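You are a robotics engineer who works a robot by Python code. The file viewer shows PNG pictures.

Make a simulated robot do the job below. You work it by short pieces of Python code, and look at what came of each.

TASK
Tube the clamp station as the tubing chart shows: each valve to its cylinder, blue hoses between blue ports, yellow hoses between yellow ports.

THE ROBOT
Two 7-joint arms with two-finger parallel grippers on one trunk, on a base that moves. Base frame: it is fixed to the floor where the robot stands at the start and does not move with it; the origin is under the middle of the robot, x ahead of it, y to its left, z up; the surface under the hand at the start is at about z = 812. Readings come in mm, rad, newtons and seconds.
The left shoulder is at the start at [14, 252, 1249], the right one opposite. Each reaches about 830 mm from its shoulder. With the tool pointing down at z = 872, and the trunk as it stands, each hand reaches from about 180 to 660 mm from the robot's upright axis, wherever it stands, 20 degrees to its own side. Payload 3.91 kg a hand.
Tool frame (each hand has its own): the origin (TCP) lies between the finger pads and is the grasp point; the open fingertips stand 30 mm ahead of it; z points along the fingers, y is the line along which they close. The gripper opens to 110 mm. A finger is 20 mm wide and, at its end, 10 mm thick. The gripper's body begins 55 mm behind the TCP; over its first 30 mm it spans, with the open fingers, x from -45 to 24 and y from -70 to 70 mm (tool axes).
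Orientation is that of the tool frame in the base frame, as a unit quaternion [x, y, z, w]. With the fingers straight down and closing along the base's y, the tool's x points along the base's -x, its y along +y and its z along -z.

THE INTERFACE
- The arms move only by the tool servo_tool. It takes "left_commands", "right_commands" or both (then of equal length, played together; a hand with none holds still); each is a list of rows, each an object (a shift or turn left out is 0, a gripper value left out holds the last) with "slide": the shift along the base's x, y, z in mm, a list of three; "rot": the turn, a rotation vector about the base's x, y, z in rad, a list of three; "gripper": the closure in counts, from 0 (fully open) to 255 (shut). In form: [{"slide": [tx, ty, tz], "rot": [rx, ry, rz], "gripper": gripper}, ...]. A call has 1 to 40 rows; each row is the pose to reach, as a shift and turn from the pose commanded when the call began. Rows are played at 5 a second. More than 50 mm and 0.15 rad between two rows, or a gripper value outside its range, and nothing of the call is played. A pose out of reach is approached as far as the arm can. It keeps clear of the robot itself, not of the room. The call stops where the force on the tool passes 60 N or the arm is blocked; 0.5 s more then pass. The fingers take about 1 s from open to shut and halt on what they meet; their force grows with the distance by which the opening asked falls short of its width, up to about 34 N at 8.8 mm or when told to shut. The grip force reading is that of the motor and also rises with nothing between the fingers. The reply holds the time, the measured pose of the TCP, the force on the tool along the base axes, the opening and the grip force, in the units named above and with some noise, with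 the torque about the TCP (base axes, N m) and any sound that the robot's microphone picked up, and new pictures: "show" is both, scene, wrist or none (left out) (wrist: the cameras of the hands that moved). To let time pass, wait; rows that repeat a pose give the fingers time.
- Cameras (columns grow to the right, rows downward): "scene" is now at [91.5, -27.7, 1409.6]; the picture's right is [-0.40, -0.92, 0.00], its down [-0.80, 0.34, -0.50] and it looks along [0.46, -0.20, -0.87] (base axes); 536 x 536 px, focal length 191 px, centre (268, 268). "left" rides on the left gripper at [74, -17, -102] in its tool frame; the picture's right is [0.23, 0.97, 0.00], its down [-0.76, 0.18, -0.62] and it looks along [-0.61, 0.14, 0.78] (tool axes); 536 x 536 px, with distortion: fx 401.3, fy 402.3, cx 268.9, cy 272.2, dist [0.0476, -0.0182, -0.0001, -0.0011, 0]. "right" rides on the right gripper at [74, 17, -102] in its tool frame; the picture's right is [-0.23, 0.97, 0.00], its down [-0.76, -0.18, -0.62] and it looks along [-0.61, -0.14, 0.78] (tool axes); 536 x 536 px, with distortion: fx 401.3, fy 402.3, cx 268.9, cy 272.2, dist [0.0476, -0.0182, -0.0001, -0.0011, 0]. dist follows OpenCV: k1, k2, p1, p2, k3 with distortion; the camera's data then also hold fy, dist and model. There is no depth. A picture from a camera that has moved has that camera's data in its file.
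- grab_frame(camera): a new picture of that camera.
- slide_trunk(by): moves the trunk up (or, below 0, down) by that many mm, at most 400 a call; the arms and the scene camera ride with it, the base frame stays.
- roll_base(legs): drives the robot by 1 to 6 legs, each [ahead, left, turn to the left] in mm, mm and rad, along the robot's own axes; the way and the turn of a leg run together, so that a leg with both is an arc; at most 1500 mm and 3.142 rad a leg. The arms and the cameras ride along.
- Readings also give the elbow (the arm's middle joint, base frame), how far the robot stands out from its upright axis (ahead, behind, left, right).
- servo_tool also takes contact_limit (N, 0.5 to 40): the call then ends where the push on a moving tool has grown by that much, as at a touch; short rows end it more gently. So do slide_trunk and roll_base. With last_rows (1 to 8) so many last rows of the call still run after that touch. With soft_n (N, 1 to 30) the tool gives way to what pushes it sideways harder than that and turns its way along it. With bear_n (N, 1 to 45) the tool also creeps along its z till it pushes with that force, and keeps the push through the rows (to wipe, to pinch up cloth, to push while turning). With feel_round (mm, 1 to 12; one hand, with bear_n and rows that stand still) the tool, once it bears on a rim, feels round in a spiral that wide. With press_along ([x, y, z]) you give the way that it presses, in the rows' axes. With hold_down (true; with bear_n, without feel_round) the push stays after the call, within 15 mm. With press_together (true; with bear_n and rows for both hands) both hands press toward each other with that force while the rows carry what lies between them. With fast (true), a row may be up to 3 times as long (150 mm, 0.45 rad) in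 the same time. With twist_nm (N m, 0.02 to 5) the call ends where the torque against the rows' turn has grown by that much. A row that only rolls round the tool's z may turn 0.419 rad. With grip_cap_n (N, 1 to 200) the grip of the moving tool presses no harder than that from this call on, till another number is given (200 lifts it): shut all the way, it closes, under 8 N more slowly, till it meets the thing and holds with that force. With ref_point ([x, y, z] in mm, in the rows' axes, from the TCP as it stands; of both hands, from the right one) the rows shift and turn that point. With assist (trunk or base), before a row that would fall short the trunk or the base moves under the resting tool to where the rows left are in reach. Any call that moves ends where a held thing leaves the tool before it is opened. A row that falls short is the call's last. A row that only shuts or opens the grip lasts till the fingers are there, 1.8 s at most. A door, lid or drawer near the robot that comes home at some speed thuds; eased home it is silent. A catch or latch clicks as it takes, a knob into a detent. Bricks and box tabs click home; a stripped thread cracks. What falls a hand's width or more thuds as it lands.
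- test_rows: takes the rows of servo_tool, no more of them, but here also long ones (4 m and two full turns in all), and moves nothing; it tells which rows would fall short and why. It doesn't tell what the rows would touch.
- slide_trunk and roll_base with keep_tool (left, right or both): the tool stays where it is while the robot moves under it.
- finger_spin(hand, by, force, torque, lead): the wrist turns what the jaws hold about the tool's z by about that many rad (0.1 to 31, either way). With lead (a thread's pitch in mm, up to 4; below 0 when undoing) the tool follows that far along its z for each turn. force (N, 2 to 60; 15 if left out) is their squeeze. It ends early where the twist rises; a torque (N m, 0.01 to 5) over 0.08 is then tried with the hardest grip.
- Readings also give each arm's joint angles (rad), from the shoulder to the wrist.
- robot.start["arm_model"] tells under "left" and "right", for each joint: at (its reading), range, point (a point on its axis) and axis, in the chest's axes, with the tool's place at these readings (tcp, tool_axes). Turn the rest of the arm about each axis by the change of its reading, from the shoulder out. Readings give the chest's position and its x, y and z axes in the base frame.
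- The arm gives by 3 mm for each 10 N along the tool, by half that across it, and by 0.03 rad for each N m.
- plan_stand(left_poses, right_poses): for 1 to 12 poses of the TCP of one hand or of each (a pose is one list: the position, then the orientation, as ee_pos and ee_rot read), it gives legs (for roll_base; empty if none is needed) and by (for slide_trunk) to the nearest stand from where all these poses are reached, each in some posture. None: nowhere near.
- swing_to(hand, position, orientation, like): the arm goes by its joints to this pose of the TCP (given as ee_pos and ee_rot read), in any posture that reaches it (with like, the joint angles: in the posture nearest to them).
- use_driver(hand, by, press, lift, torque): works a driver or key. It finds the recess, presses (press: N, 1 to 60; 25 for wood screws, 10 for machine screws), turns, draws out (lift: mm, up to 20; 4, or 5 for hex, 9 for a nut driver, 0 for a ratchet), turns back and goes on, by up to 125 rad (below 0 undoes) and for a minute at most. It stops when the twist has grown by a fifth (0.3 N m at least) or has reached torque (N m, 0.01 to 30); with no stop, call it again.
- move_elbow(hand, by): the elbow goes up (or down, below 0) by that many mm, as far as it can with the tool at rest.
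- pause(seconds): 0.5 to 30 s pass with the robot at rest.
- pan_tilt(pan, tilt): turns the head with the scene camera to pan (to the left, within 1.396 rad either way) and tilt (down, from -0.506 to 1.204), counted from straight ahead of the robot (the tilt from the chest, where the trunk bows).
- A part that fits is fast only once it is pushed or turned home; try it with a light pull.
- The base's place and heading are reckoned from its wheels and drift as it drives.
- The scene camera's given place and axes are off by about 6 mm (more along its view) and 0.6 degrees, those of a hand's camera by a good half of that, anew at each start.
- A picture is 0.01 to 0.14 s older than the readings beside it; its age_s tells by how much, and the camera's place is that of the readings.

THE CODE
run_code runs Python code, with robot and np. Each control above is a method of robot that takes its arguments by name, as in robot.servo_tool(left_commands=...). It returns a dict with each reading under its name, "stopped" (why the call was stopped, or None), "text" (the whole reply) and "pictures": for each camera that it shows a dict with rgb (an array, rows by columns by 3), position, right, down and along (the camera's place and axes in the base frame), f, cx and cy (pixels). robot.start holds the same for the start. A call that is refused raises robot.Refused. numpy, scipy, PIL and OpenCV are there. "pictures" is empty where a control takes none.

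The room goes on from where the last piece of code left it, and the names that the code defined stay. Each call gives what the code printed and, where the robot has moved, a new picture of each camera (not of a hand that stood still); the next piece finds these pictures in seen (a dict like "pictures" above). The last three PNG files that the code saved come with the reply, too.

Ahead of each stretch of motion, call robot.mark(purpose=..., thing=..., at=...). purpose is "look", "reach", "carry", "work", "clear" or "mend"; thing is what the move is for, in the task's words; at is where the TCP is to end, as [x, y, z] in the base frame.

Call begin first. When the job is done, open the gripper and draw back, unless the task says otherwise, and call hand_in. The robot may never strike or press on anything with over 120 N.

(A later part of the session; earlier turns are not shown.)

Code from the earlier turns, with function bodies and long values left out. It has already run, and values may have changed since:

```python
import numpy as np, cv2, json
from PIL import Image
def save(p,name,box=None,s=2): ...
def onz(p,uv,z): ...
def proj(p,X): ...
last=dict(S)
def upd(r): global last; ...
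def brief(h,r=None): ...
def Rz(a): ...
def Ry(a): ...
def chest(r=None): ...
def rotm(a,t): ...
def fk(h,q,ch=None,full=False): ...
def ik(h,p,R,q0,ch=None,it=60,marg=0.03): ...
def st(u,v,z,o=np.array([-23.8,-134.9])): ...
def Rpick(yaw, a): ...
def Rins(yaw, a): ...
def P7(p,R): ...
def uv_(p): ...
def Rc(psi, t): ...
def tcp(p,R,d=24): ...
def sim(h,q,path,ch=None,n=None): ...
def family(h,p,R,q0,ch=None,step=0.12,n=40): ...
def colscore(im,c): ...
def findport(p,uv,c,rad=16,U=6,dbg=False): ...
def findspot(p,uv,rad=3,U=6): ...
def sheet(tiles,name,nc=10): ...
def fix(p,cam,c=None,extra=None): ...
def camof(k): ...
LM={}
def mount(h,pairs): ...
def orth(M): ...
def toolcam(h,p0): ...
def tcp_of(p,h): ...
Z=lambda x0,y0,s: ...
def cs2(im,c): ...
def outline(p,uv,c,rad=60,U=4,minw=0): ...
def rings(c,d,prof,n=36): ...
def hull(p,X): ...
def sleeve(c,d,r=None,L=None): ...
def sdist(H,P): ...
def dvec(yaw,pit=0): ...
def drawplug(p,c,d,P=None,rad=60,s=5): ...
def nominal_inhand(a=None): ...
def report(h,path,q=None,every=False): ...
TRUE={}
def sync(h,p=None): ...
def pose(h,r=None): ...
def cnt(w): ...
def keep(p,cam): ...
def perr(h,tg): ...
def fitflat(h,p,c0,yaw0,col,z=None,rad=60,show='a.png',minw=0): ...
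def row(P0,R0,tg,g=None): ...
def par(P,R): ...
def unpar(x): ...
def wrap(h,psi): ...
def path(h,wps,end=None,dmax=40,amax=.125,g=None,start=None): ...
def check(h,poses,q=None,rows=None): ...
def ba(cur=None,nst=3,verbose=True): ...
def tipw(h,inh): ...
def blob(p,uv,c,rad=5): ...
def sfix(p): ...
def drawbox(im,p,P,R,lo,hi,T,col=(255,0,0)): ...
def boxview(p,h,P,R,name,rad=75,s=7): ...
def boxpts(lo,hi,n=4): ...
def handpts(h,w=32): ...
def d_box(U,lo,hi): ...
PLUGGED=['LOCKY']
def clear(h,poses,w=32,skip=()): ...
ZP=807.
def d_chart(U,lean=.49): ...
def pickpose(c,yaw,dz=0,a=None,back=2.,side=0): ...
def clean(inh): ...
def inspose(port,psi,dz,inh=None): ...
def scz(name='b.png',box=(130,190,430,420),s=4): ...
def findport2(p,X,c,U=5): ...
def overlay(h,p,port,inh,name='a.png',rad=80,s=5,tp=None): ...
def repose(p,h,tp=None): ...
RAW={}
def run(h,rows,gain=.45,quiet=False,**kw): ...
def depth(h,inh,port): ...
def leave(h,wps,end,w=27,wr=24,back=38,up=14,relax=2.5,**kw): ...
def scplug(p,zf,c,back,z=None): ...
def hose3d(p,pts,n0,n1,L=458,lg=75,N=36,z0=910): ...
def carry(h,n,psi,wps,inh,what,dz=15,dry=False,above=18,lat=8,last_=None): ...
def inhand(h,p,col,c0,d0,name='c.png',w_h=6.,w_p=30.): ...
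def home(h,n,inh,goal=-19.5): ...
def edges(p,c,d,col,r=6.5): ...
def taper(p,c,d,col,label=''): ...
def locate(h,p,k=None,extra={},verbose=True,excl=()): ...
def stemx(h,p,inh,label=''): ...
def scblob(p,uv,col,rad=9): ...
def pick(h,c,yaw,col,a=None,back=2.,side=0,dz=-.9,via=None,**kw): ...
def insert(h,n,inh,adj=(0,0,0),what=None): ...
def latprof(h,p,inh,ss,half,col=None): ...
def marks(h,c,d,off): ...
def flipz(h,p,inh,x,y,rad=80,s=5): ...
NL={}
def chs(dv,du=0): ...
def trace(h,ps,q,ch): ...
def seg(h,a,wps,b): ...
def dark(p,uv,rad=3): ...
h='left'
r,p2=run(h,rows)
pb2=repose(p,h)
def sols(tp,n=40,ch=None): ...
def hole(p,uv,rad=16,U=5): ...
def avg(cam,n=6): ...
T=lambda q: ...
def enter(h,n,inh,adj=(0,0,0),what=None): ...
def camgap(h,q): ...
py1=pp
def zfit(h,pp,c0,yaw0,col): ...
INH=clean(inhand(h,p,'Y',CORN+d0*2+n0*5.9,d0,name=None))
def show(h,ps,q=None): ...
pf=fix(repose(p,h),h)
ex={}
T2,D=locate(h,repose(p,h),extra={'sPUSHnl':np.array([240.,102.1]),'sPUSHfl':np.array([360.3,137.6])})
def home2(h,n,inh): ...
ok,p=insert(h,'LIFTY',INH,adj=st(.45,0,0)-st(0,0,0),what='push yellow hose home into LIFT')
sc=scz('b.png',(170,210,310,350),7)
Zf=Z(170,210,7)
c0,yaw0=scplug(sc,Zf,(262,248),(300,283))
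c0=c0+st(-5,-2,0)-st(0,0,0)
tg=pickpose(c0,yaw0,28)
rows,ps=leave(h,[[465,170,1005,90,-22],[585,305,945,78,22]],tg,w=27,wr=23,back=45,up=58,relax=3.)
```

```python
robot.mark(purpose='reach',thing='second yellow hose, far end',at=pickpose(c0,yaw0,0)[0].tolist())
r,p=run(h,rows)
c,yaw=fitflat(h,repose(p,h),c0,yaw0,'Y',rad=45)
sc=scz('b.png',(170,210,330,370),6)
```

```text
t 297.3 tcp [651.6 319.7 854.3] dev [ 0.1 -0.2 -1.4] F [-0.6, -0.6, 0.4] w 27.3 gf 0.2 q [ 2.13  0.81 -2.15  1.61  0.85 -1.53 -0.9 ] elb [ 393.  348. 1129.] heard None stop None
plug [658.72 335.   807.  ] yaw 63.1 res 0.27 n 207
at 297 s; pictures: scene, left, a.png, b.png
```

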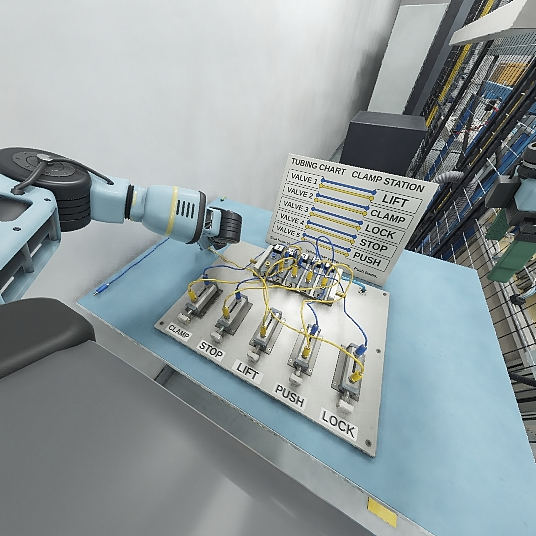

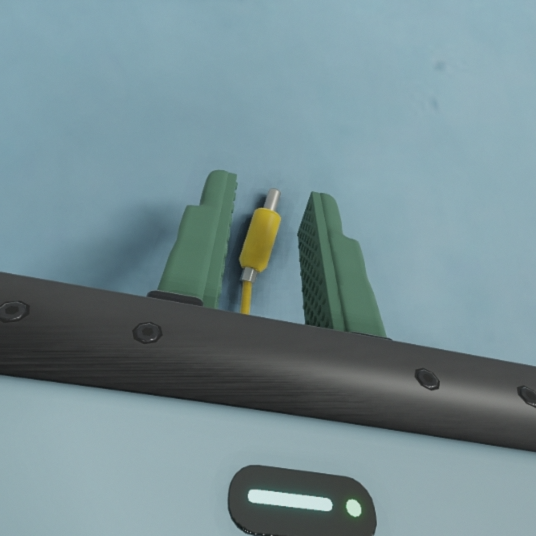

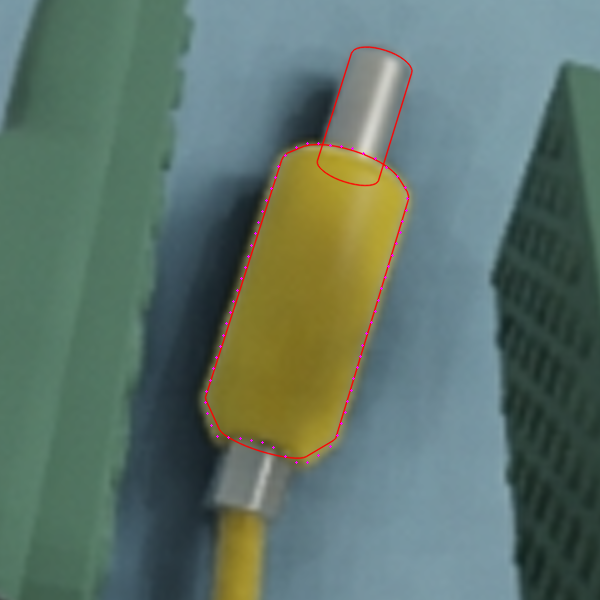

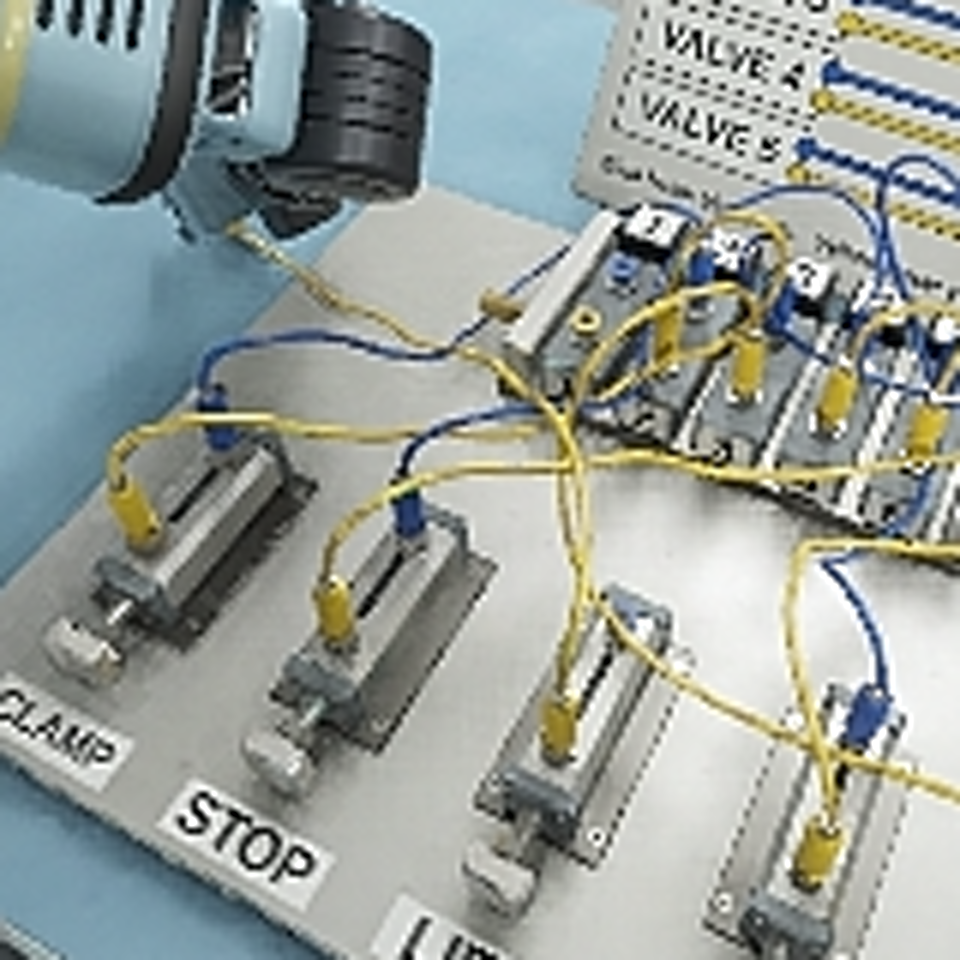

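```python
INH,p=pick(h,c,yaw+np.radians(1),'Y',dz=-1.1)
x=par(*pose(h))
wps=[x+[-4,-4,45,3,-9],[635,270,930,80,2],[628,185,955,94,-32]]
carry(h,'V1Y',98,wps,INH,'yellow hose to VALVE 1',last_=[(-2,44,24),(0,16,7)],dry=True)
```

```text
t 298.9 tcp [650.7 318.6 826.2] dev [ 0.1  0.3 -0.3] F [-1.7, -1.2, 2.4] w 11.4 gf 34.3 q [ 2.08  0.84 -2.14  1.65  0.73 -1.46 -0.93] elb [ 387.  359. 1108.] heard None stop None
   corner z 799.6 read 799.3 height 6.5
inhand [-4.08  0.   26.94] [0.64 0.   0.77] dx -0.5 res 0.09 n 45
check n 17 q [ 2.02  0.99 -1.67  1.66  2.1  -0.98 -0.97] elb widest [ 326.  406. 1127.] minz 1111 marg j3 0.46 err 0.0 wrist umax 636 dq 0.15 every row is in reach
clear {'fing-valves': 13, 'fing-V1B': 18, 'fing-V2Y': 25, 'fing-silenc': 26, 'fing-V2B': 33, 'fing-solen': 51}
at 299 s; pictures: scene, left, c.png
```

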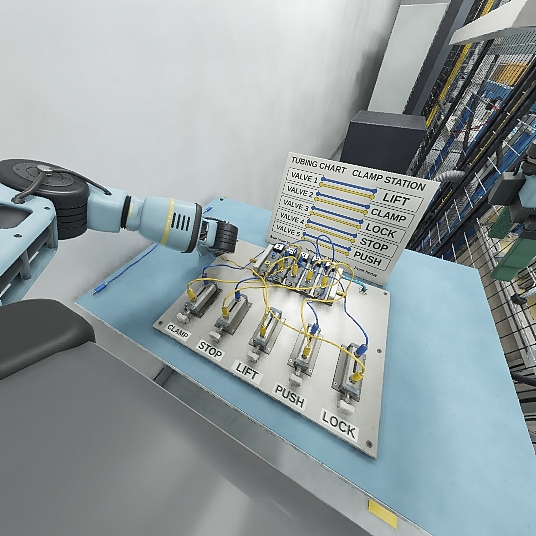

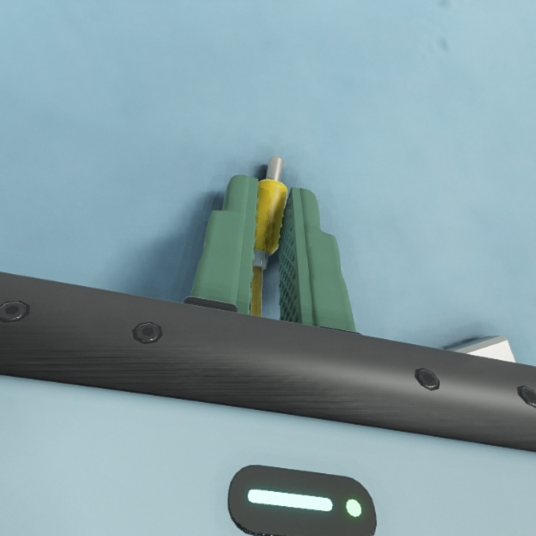

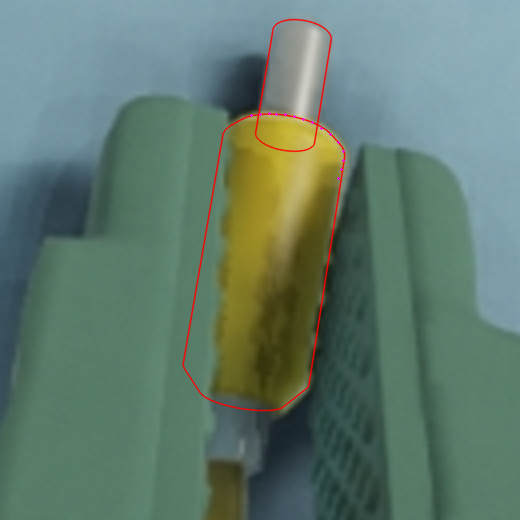

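```python
p=carry(h,'V1Y',98,wps,INH,'yellow hose to VALVE 1',last_=[(-2,44,24),(0,16,7)])
sc=scz('b.png',(170,210,330,370),6)
```

```text
check n 17 q [ 2.02  0.99 -1.67  1.66  2.1  -0.98 -0.97] elb widest [ 326.  406. 1127.] minz 1111 marg j3 0.46 err 0.0 wrist umax 636 dq 0.15 every row is in reach
clear {'fing-valves': 13, 'fing-V1B': 18, 'fing-V2Y': 25, 'fing-silenc': 26, 'fing-V2B': 33, 'fing-solen': 51}
t 302.7 tcp [627.   98.5 925.8] dev [ 0.7 -1.1 -0.5] F [-0.1, 0.5, 0.1] w 11.3 gf 34.4 q [ 2.02  0.99 -1.66  1.66  2.1  -0.99 -0.96] elb [ 353.  385. 1106.] heard None stop None
seen {'V1Y': 0.3, 'V1B': 0.3} shift [ 0.08  0.37 -0.56]
tip-port [ 0.33 -0.02 14.15] axis [-0.  0. -1.]
at 303 s; pictures: scene, left, a.png, b.png
```

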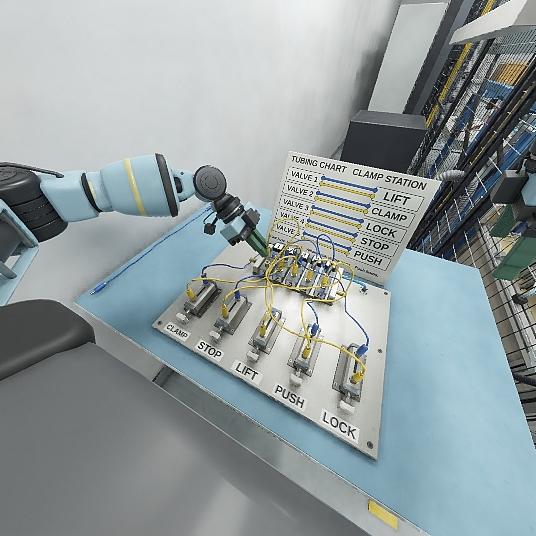

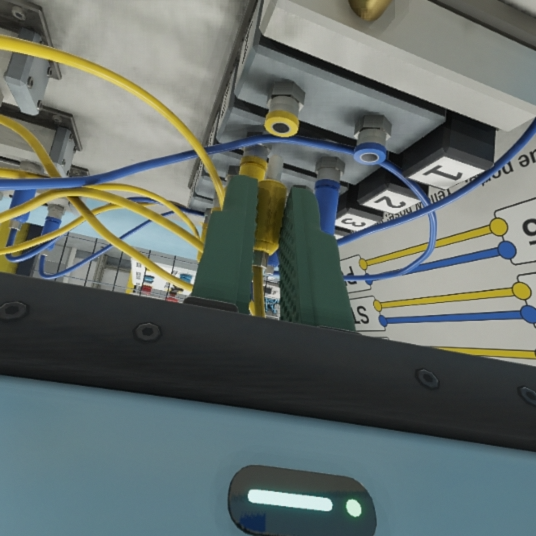

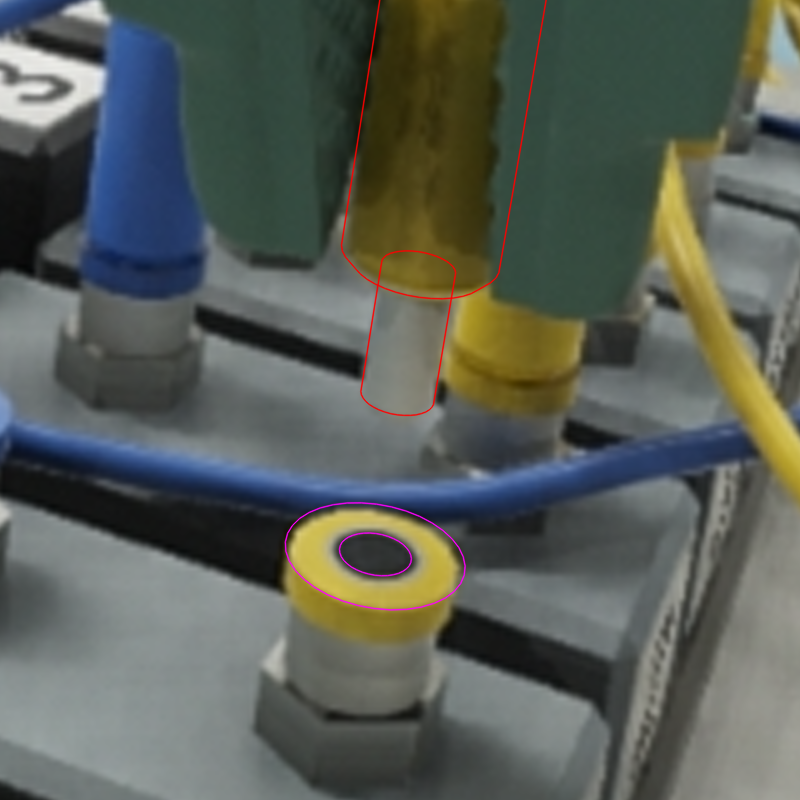

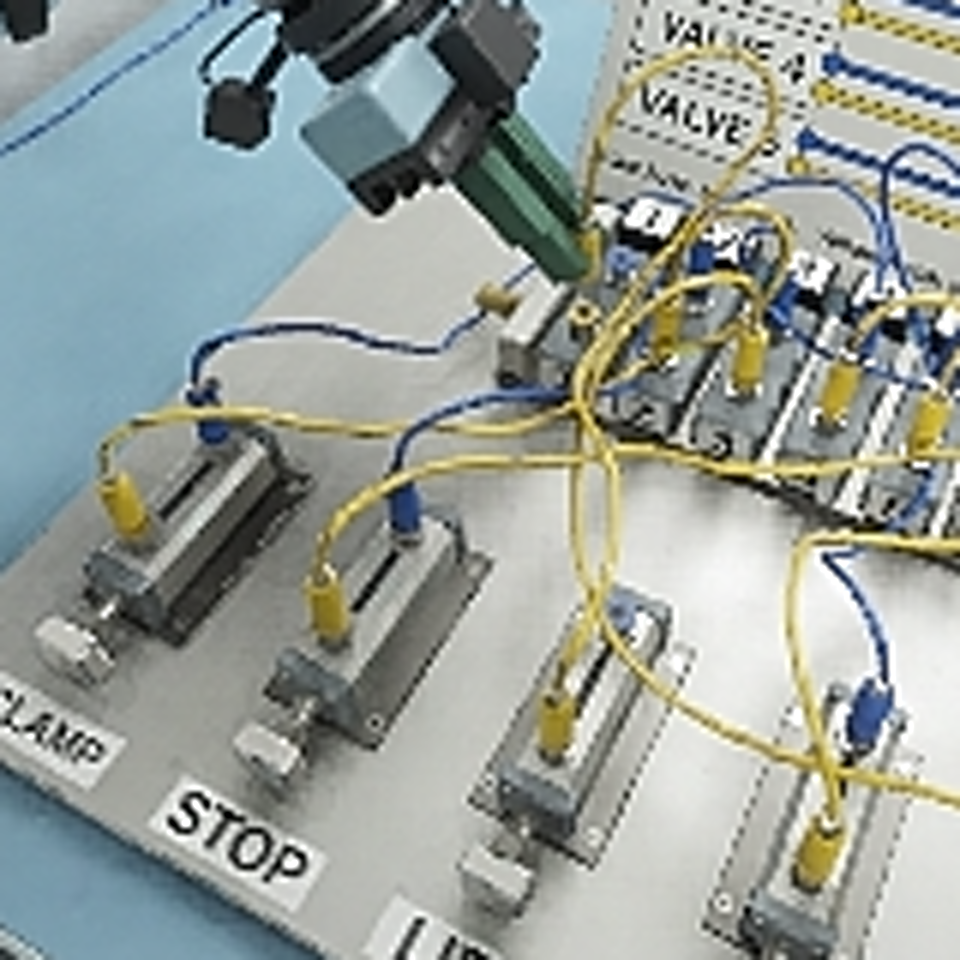

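```python
r,p,dd=enter(h,'V1Y',INH,adj=st(.1,.3,0)-st(0,0,0),what='push yellow hose home into VALVE 1')
if not r['stopped'] and dd[2]<-1.5: ok,p=home2(h,'V1Y',INH)
overlay(h,p,LM['V1Y'],INH,tp=RAW[h]);print(PLUGGED[-3:])
```

```text
t 304.2 tcp [626.   97.9 907.4] dev [-0.6 -1.7  1.4] F [-0.1, -0.1, 4.2] w 11.3 gf 33.9 q [ 1.98  0.99 -1.65  1.65  2.09 -0.96 -0.99] elb [ 351.  384. 1098.] heard None stop None
   depth [-0.28 -1.64 -3.96]
t 305.4 tcp [628.1  98.7 899.4] dev [ 1.6 -1.3  7.5] F [-1.2, -1.2, 11.5] w 11.3 gf 34.1 q [ 1.96  0.99 -1.65  1.64  2.09 -0.95 -1.01] elb [ 352.  386. 1094.] heard snap stop None
   depth [  1.91  -1.56 -11.73]
t 306.0 tcp [626.4  98.6 898.5] dev [-0.1 -1.1 -4.9] F [2.0, -3.7, -6.9] w 11.3 gf 33.6 q [ 1.96  0.99 -1.65  1.65  2.08 -0.96 -0.99] elb [ 356.  384. 1094.] heard None stop None
   depth [  0.07  -0.77 -12.91]
tip-port [  0.07  -0.77 -12.91] axis [-0.  0. -1.]
['V2Y', 'LIFTY', 'V1Y']
at 306 s; pictures: scene, left, a.png
```

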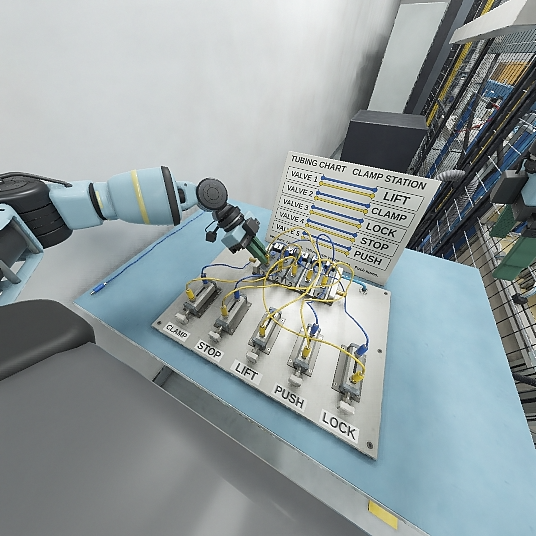

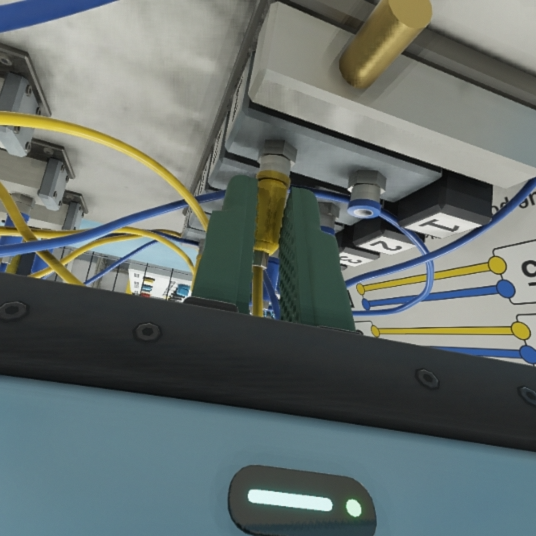

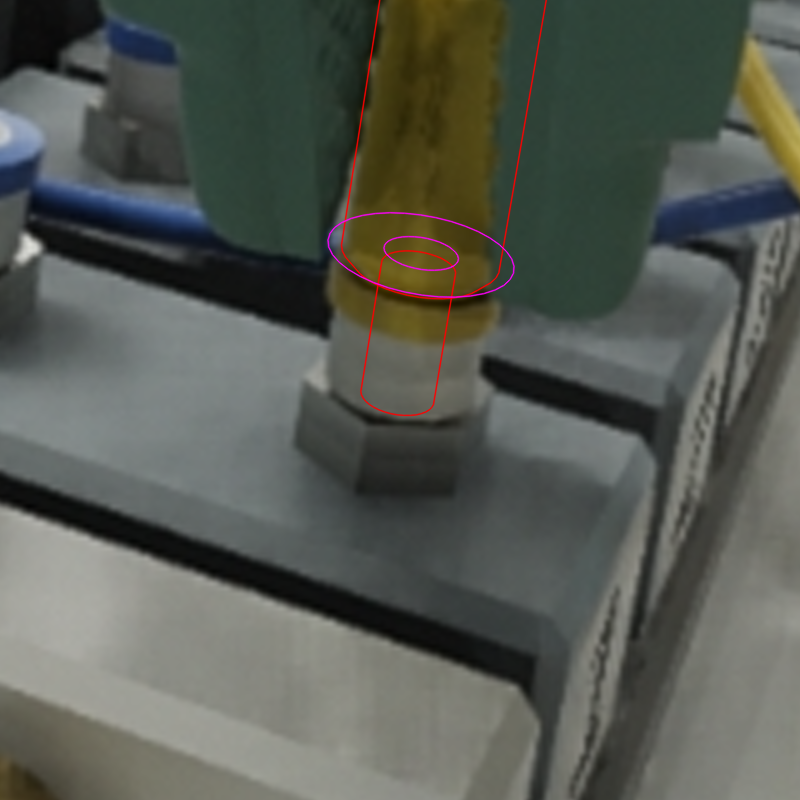

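```python
for nm,pp_,box in(('p2',p2,(290,0,370,60)),('pb2',pb2,(400,40,480,100)),('py1',py1,(265,0,345,60))):
    pass
ims=[cv2.resize(np.ascontiguousarray(q['rgb'][b[1]:b[3],b[0]:b[2]]),None,fx=5,fy=5,interpolation=cv2.INTER_CUBIC) for q,b in((p2,(290,40,370,120)),(pb2,(390,40,470,120)),(py1,(260,0,340,80)))]
Image.fromarray(np.hstack(ims)).save('a.png')
for nm,q,yy,xr in(('p2',p2,80,(312,345)),('pb2',pb2,80,(408,442)),('py1',py1,12,(285,318))):
    pf=fix(q,h);g=q['rgb'][yy-1:yy+2,xr[0]:xr[1]].mean((0,2))
    print(nm,uv_(pf['position']).round(0),[(xr[0]+i,int(g[i]),int(uv_(onz(pf,np.array([xr[0]+i,yy],float),0))[1])) for i in range(len(g))])
```

```text
p2 [398. 282. 999.] [(312, 120, 533), (313, 117, 536), (314, 113, 539), (315, 110, 542), (316, 106, 544), (317, 102, 547), (318, 100, 550), (319, 91, 553), (320, 88, 556), (321, 93, 559), (322, 101, 562), (323, 106, 565), (324, 108, 568), (325, 110, 571), (326, 110, 574), (327, 109, 577), (328, 108, 580), (329, 108, 583), (330, 105, 586), (331, 96, 589), (332, 94, 592), (333, 90, 595), (334, 114, 598), (335, 138, 601), (336, 145, 604), (337, 147, 607), (338, 152, 610), (339, 156, 613), (340, 157, 616), (341, 158, 619), (342, 158, 622), (343, 158, 625), (344, 158, 628)]
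pb2 [434. 398. 983.] [(408, 114, 541), (409, 111, 543), (410, 109, 546), (411, 108, 549), (412, 105, 551), (413, 100, 554), (414, 99, 557), (415, 106, 559), (416, 112, 562), (417, 118, 564), (418, 121, 567), (419, 121, 570), (420, 114, 572), (421, 104, 575), (422, 106, 578), (423, 103, 580), (424, 97, 583), (425, 104, 586), (426, 133, 588), (427, 150, 591), (428, 152, 594), (429, 154, 596), (430, 155, 599), (431, 156, 602), (432, 157, 604), (433, 158, 607), (434, 158, 610), (435, 158, 612), (436, 158, 615), (437, 158, 618), (438, 158, 621), (439, 160, 623), (440, 160, 626), (441, 159, 629)]
py1 [455. 430. 980.] [(285, 118, 532), (286, 117, 535), (287, 116, 537), (288, 113, 540), (289, 111, 543), (290, 110, 545), (291, 107, 548), (292, 103, 551), (293, 101, 554), (294, 98, 556), (295, 104, 559), (296, 115, 562), (297, 116, 564), (298, 117, 567), (299, 110, 570), (300, 95, 573), (301, 95, 575), (302, 95, 578), (303, 91, 581), (304, 105, 584), (305, 136, 586), (306, 145, 589), (307, 146, 592), (308, 147, 595), (309, 151, 597), (310, 153, 600), (311, 152, 603), (312, 152, 606), (313, 152, 609), (314, 152, 611), (315, 152, 614), (316, 150, 617), (317, 153, 620)]
at 306 s; pictures: a.png
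```

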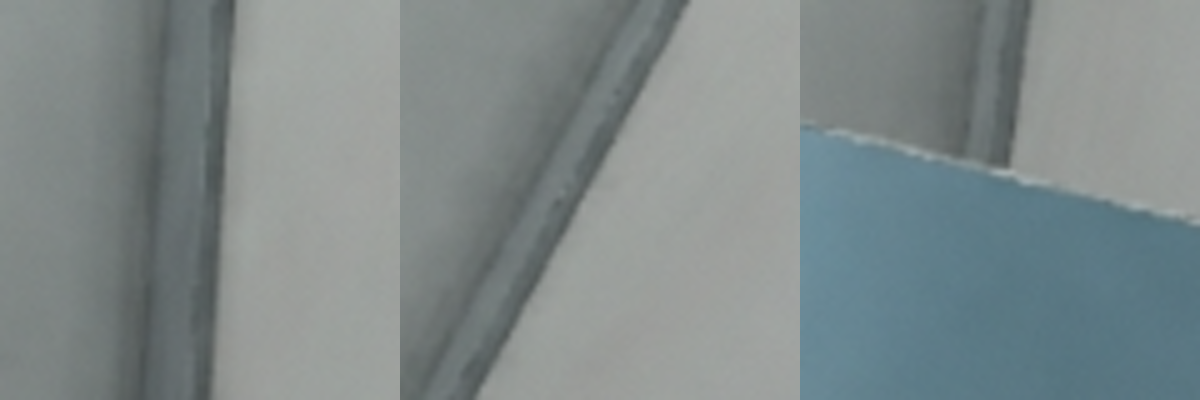

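```python
c0,yaw0=NL['b1'];dy=np.radians(-8);A1=46
qn=np.array(last['left_joint angles']);F=family(h,*pose(h),qn,step=.1)
tg=pickpose(c0,yaw0+dy,22,a=A1)
W_=[[590,235,985,112,-20],[470,400,930,148,16]]
rows,ps=leave(h,W_,tg,w=27,wr=21,back=48,up=52,relax=3.8)
print(uv_(last['left_elbow']))
for f in F:
    if qn[2]-.75<f[0][2]<qn[2]+.05:
        q=f[0];G=[];E=[]
        for tp in ps: q,_,_=ik(h,*tp,q,it=30,marg=0);G.append(camgap(h,q)[0] if camgap(h,q)[1]>40 else 200);E.append(uv_(fk(h,q,full=True)[2][3])[1])
        print(f[0].round(2),uv_(f[1]).round(0),'->',q.round(2),'gap',min(G),G[-1],'elb v %.0f'%max(E),uv_(fk(h,q,full=True)[2][5]).round(0))
t2=pickpose(c0,yaw0+dy,-1,a=A1)
print('vmax',{k:round(max(uv_(P+R.apply(x_))[1] for P,R in ps[-6:]+[t2] for x_ in X)) for k,X in handpts(h,27).items()})
```

```text
[ 355.98  383.73 1093.5 ]
[ 2.45  0.85 -2.36  1.65  2.59 -0.71 -1.3 ] [ 372.  361. 1188.] -> [ 2.48  1.3  -2.57  1.41  1.67 -1.81 -0.16] gap 65.6 68.1 elb v 448 [519. 472. 983.]
[ 2.42  0.87 -2.3   1.65  2.53 -0.73 -1.26] [ 370.  365. 1180.] -> [ 2.48  1.3  -2.57  1.41  1.67 -1.81 -0.16] gap 65.6 68.1 elb v 448 [519. 472. 983.]
[ 2.38  0.89 -2.24  1.65  2.48 -0.75 -1.22] [ 368.  369. 1172.] -> [ 2.48  1.3  -2.57  1.41  1.67 -1.81 -0.16] gap 65.6 68.1 elb v 448 [519. 472. 983.]
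[ 2.34  0.91 -2.18  1.65  2.42 -0.77 -1.19] [ 366.  372. 1164.] -> [ 2.48  1.3  -2.57  1.41  1.67 -1.81 -0.16] gap 65.6 68.1 elb v 448 [519. 472. 983.]
[ 2.3   0.93 -2.12  1.65  2.37 -0.79 -1.15] [ 364.  375. 1156.] -> [ 2.48  1.3  -2.57  1.41  1.67 -1.81 -0.16] gap 65.6 68.1 elb v 448 [519. 472. 983.]
[ 2.26  0.94 -2.06  1.65  2.32 -0.81 -1.12] [ 363.  378. 1147.] -> [ 2.48  1.3  -2.57  1.41  1.67 -1.81 -0.16] gap 63.8 68.1 elb v 449 [519. 472. 983.]
[ 2.22  0.95 -1.99  1.65  2.28 -0.83 -1.09] [ 361.  380. 1139.] -> [ 2.43  1.32 -2.48  1.41  1.65 -1.83 -0.16] gap 61.1 65.7 elb v 450 [519. 472. 983.]
[ 2.17  0.97 -1.92  1.65  2.23 -0.86 -1.07] [ 359.  382. 1131.] -> [ 2.36  1.34 -2.38  1.41  1.61 -1.86 -0.15] gap 59.0 62.9 elb v 451 [519. 472. 983.]
[ 2.12  0.97 -1.86  1.65  2.19 -0.88 -1.04] [ 358.  383. 1122.] -> [ 2.29  1.35 -2.28  1.41  1.59 -1.88 -0.15] gap 57.3 60.6 elb v 451 [519. 472. 983.]
[ 2.07  0.98 -1.79  1.65  2.15 -0.91 -1.02] [ 356.  384. 1114.] -> [ 2.22  1.36 -2.19  1.41  1.57 -1.91 -0.15] gap 55.8 58.5 elb v 451 [519. 472. 983.]
[ 2.02  0.99 -1.72  1.65  2.11 -0.93 -1.  ] [ 355.  385. 1105.] -> [ 2.15  1.37 -2.1   1.41  1.55 -1.92 -0.15] gap 54.5 56.7 elb v 451 [519. 472. 983.]
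[ 1.97  0.99 -1.65  1.65  2.08 -0.96 -0.98] [ 353.  386. 1097.] -> [ 2.08  1.38 -2.01  1.41  1.53 -1.94 -0.16] gap 53.4 55.0 elb v 452 [519. 472. 983.]
vmax {'body': 549, 'motor': 508, 'cam': 496, 'wrist': 529, 'fing': 527}
at 306 s; pictures: none, as the robot has not moved
```

```python
A1=44
tg=pickpose(c0,yaw0+dy,20,a=A1)
W_=[[590,235,980,108,-20],[455,415,905,138,14]]
rows,ps=leave(h,W_,tg,w=27,wr=21,back=48,up=52,relax=3.8)
robot.mark(purpose='clear',thing='yellow hose at VALVE 1',at=ps[2][0].tolist())
r,p=run(h,rows[:2],gain=0)
r=upd(robot.move_elbow(hand=h,by=72));print(r['left_joint angles'],uv_(r['left_elbow']),r['left_force'],r['stopped'])
sync(h)
x=par(*pose(h));a=np.radians(x[3])
rows,ps=path(h,[x+[48*np.cos(a),48*np.sin(a),52,0,0]]+W_,end=tg,g=cnt(27))
for r_ in rows[:2]: r_['gripper']=cnt(21)
q=check(h,ps,rows=rows);show(h,ps[-8:],q)
vm={k:round(max(uv_(P+R.apply(x_))[1] for P,R in ps[-8:] for x_ in X)) for k,X in handpts(h,27).items()};print(vm)
assert max(vm.values())<552
robot.mark(purpose='reach',thing='last blue hose, near end',at=pickpose(c0,yaw0+dy,0,a=A1)[0].tolist())
r,p=run(h,rows);print(last['stands out'],camgap(h,last['left_joint angles']))
c,yaw=fitflat(h,repose(p,h),c0,yaw0,'B',rad=45)
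sc=scz('b.png',(170,210,330,370),6)
```

```text
t 306.9 tcp [625.8 100.  900.6] dev [-0.4  0.4  0.9] F [-0.5, 0.2, 0.4] w 21.4 gf 0.1 q [ 1.97  0.98 -1.67  1.64  2.08 -0.95 -1.  ] elb [ 354.  383. 1098.] heard None stop None
[2.332, 0.902, -2.194, 1.642, 2.433, -0.754, -1.204] [ 367.07  369.24 1165.9 ] [-0.1, 0.7, 0.2] None
check n 19 q [ 2.49  1.31 -2.57  1.42  1.67 -1.78 -0.15] elb widest [ 192.  456. 1139.] minz 1138 marg j1 0.00 err 0.0 wrist umax 608 dq 0.12 every row is in reach
[458. 412. 907. 137.  13.] [ 2.87  1.5  -2.43  1.86  1.52 -1.72 -0.41] (77.2, 87) [ 192.  456. 1138.] [ 491.  381. 1120.] 0.0
[441. 430. 895. 142.  18.] [ 2.85  1.5  -2.46  1.84  1.48 -1.76 -0.35] (72.7, 91) [ 192.  456. 1135.] [ 492.  391. 1103.] 0.0
[425. 447. 882. 147.  23.] [ 2.82  1.49 -2.49  1.79  1.47 -1.79 -0.3 ] (69.7, 93) [ 194.  456. 1135.] [ 494.  403. 1084.] 0.0
[410. 462. 870. 152.  28.] [ 2.78  1.47 -2.52  1.73  1.48 -1.8  -0.25] (68.3, 94) [ 200.  455. 1137.] [ 497.  417. 1064.] 0.0
[396. 476. 857. 158.  33.] [ 2.72  1.43 -2.56  1.66  1.51 -1.8  -0.21] (68.5, 94) [ 210.  453. 1141.] [ 502.  432. 1042.] 0.0
[383. 487. 844. 163.  38.] [ 2.63  1.39 -2.57  1.57  1.56 -1.79 -0.18] (69.3, 93) [ 224.  450. 1143.] [ 507.  449. 1019.] 0.0
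[371. 496. 831. 168.  42.] [ 2.53  1.33 -2.57  1.46  1.64 -1.78 -0.16] (70.4, 93) [ 241.  445. 1142.] [511. 467. 995.] 0.0
[367. 499. 826. 170.  44.] [ 2.49  1.31 -2.57  1.42  1.67 -1.78 -0.15] (70.7, 92) [ 248.  443. 1141.] [513. 473. 986.] 0.0
{'body': 549, 'motor': 508, 'cam': 497, 'wrist': 530, 'fing': 527}
t 312.5 tcp [383.6 495.1 847. ] dev [ 0.4 -0.8 -2.2] F [0.0, 0.2, 0.4] w 27.7 gf 0.1 q [ 2.23  1.37 -2.21  1.42  1.57 -1.87 -0.15] elb [ 239.  448. 1118.] heard None stop None
[653.0, 296.0, 675.0, 432.0] (62.5, 98)
plug [365.6  498.41 807.  ] yaw 178.3 res 0.26 n 227
at 312 s; pictures: scene, left, a.png, b.png
```

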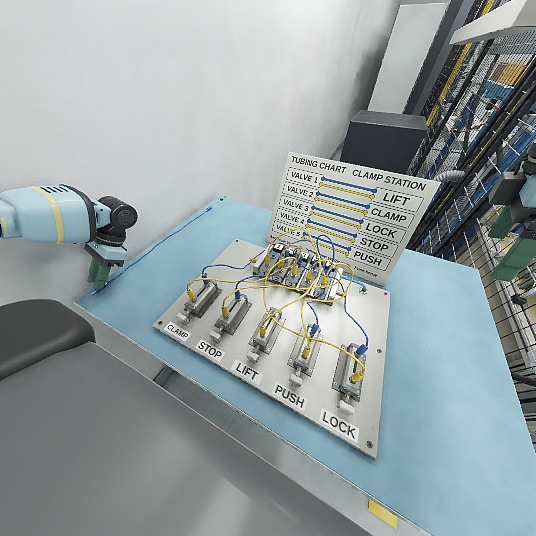

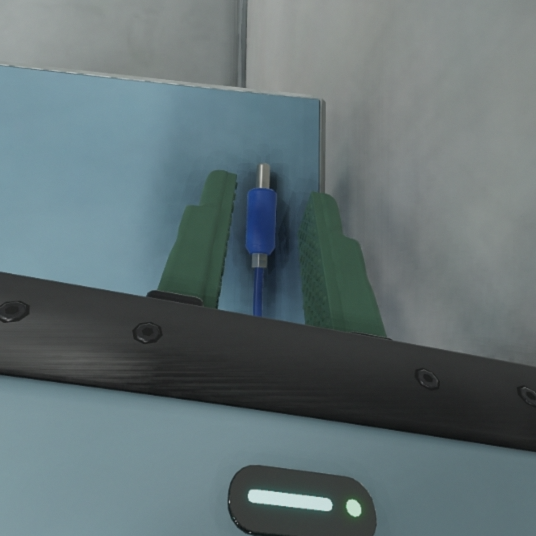

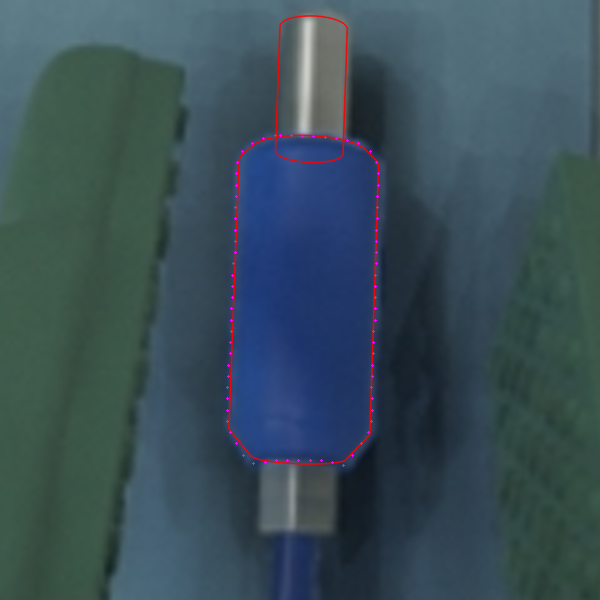

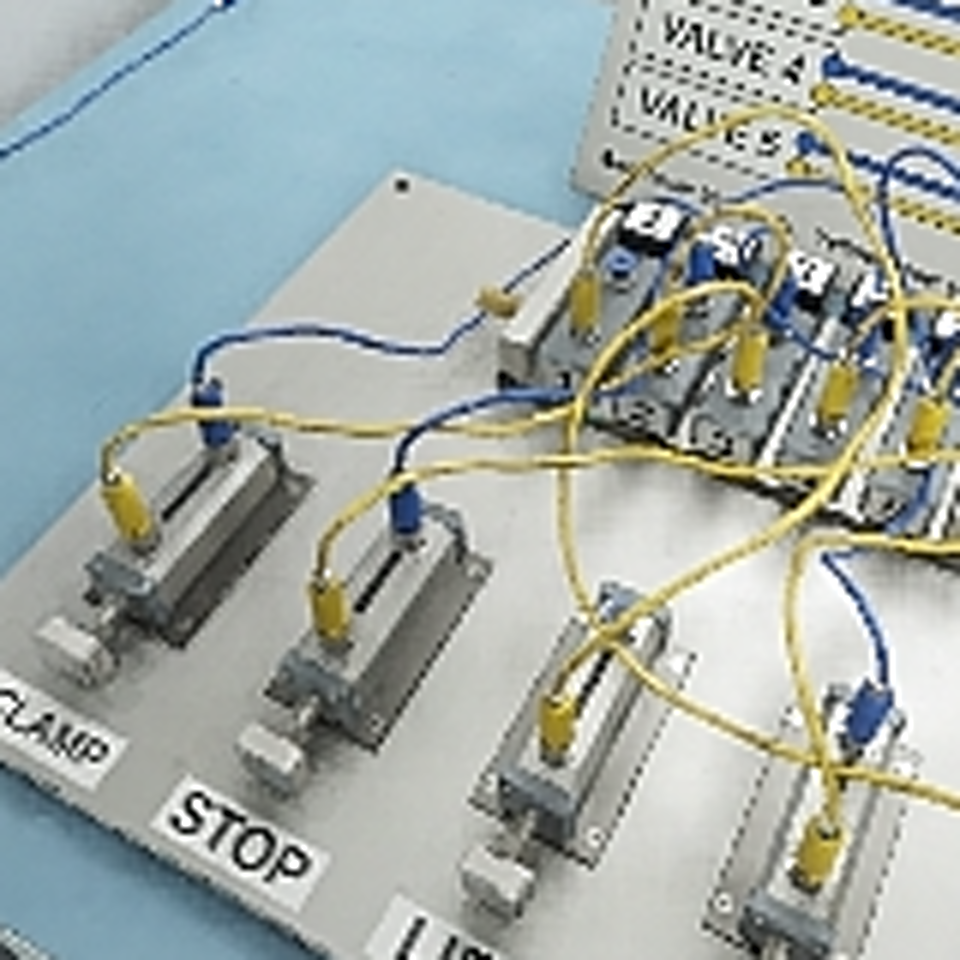

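```python
INH,p=pick(h,c,yaw+dy,'B',a=A1,dz=-1.2,back=1.5);print(last['stands out'])
x=par(*pose(h))
wps=[x+[-1,-14,40,-8,-14],[370,455,900,143,10],[385,395,985,122,-16],[450,205,1008,100,-40]]
carry(h,'LIFTB',96,wps,INH,'blue hose to LIFT',last_=[(12,38,66),(9,10,18)],dry=True)
tgI=inspose(LM['LIFTB'],96,15,INH);xi=par(*tgI)
rows,ps=path(h,wps+[xi+[12,38,66,0,0],xi+[9,10,18,0,0]],end=tgI);show(h,ps[::2])
print({k:round(max(uv_(P+R.apply(x_))[1] for P,R in ps[:12] for x_ in X)) for k,X in handpts(h,13).items()})
print(uv_(onz(sfix(sc),np.array([208.5,210]),ZP)))
```

```text
t 313.8 tcp [382.6 495.6 828. ] dev [ 2.  -0.6 -0. ] F [0.5, 0.0, 3.3] w 11.4 gf 34.2 q [ 2.18  1.35 -2.21  1.4   1.58 -1.81 -0.15] elb [ 241.  445. 1116.] heard None stop None
   corner z 799.5 read 799.4 height 6.5
inhand [-3.75  0.   27.  ] [0.72 0.   0.69] dx 0.9 res 0.49 n 58
[653.0, 296.0, 676.0, 432.0]
check n 24 q [ 2.43  1.03 -2.25  2.22  2.05 -0.46 -0.73] elb widest [ 152.  459. 1110.] minz 1062 marg j6 0.15 err 0.0 wrist umax 499 dq 0.14 every row is in reach
clear {'fing-cyl2': 16, 'body-STOPB': 20, 'cam-STOPY': 20, 'fing-LIFTY': 21, 'cam-CLAMPY': 22, 'cam-CLAMPB': 23}
[364. 495. 815. 169.  40.] [ 2.23  1.42 -2.19  1.49  1.54 -1.81 -0.14] (67.5, 95) [ 221.  451. 1117.] [499. 468. 984.] 0.0
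[364. 483. 849. 161.  28.] [ 2.39  1.63 -2.11  1.75  1.41 -1.85 -0.21] (64.2, 97) [ 156.  459. 1109.] [ 458.  450. 1043.] 0.0
[366. 469. 877. 151.  18.] [ 2.47  1.78 -2.02  1.91  1.37 -1.85 -0.36] (64.8, 97) [ 114.  457. 1094.] [ 422.  438. 1086.] 0.0
[371. 451. 907. 141.   8.] [ 2.54  1.88 -1.92  2.01  1.41 -1.84 -0.54] (69.7, 93) [  86.  451. 1079.] [ 391.  435. 1123.] 0.0
[376. 430. 948. 132.  -3.] [ 2.62  1.94 -1.82  2.03  1.56 -1.86 -0.71] (74.0, 90) [  72.  447. 1067.] [ 365.  443. 1165.] 0.0
[383. 401. 982. 123. -14.] [ 2.69  1.95 -1.77  2.03  1.74 -1.85 -0.82] (79.4, 85) [  72.  445. 1061.] [ 351.  450. 1192.] 0.0
[400. 348. 996. 114. -25.] [ 2.74  1.93 -1.83  2.05  1.92 -1.76 -0.89] (88.7, 75) [  82.  448. 1061.] [ 361.  436. 1192.] 0.1
[ 427.  271. 1005.  105.  -35.] [ 2.76  1.83 -1.95  2.1   2.08 -1.56 -0.91] (100.7, 58) [ 111.  455. 1077.] [ 395.  395. 1182.] 0.0
[ 454.  195. 1008.  100.  -41.] [ 2.76  1.66 -2.07  2.15  2.18 -1.32 -0.91] (110.8, 35) [ 152.  459. 1109.] [ 429.  338. 1171.] 0.0
[482. 120. 999.  97. -44.] [ 2.71  1.44 -2.15  2.18  2.23 -1.03 -0.89] (116.1, 6) [ 210.  452. 1150.] [ 462.  273. 1153.] 0.0
[504.  47. 977.  96. -46.] [ 2.61  1.2  -2.19  2.18  2.26 -0.75 -0.86] (113.9, -23) [ 278.  426. 1182.] [ 487.  205. 1126.] 0.0
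[499.   1. 915.  96. -46.] [ 2.48  1.04 -2.27  2.2   2.13 -0.48 -0.79] (105.8, -48) [ 327.  400. 1181.] [ 483.  160. 1063.] 0.0
{'body': 546, 'motor': 503, 'cam': 513, 'wrist': 525, 'fing': 517}
[851.45 475.53 807.  ]
at 314 s; pictures: scene, left, c.png
```

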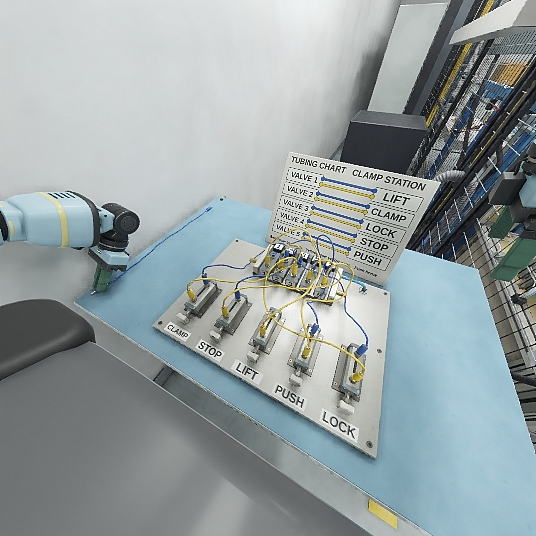

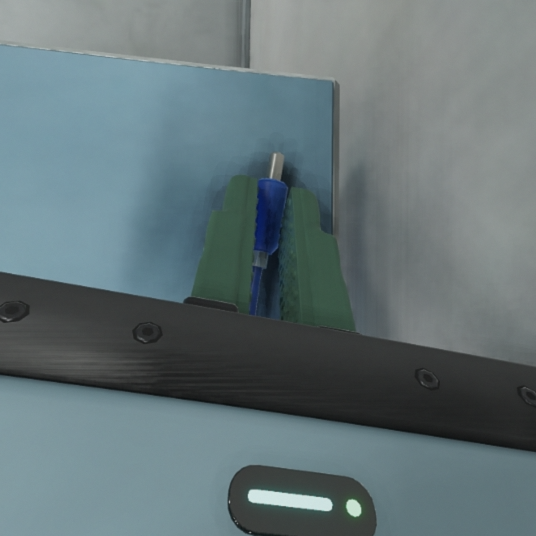

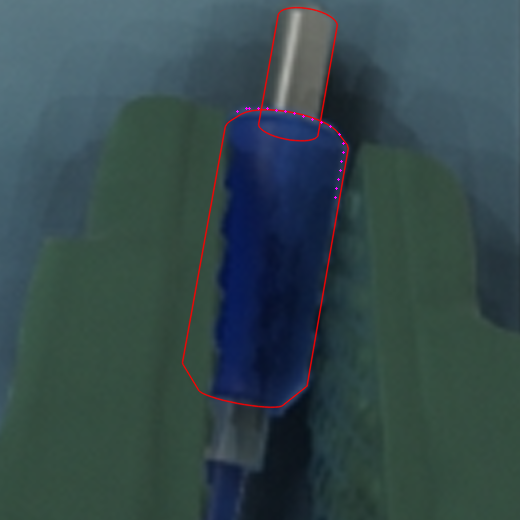

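```python
wps=[x+[3,-15,38,-8,-13],[395,415,925,132,0],[452,220,1002,101,-38]]
p=carry(h,'LIFTB',96,wps,INH,'blue hose to LIFT',last_=[(12,38,66),(9,10,18)]);print(last['stands out'])
sca=avg('scene');save(sca,'b.png',(170,210,330,370),6)
```

```text
check n 24 q [ 2.41  1.04 -2.23  2.22  2.04 -0.47 -0.72] elb widest [ 159.  459. 1115.] minz 1076 marg j6 0.16 err 0.0 wrist umax 501 dq 0.14 every row is in reach
clear {'fing-cyl2': 16, 'body-STOPB': 20, 'cam-STOPY': 20, 'fing-LIFTY': 21, 'cam-CLAMPY': 22, 'cam-CLAMPB': 23}
t 319.0 tcp [490.7  16.9 919.1] dev [ 0.1 -1.6 -1.4] F [0.6, 0.1, -0.4] w 11.4 gf 34.3 q [ 2.26  1.07 -2.07  2.21  1.94 -0.53 -0.66] elb [ 326.  405. 1151.] heard None stop None
no ports seen
no ports seen
tip-port [ 0.05 -0.75 14.39] axis [-0. -0. -1.]
[653.0, 295.0, 606.0, 432.0]
at 320 s; pictures: scene, left, a.png, b.png
```

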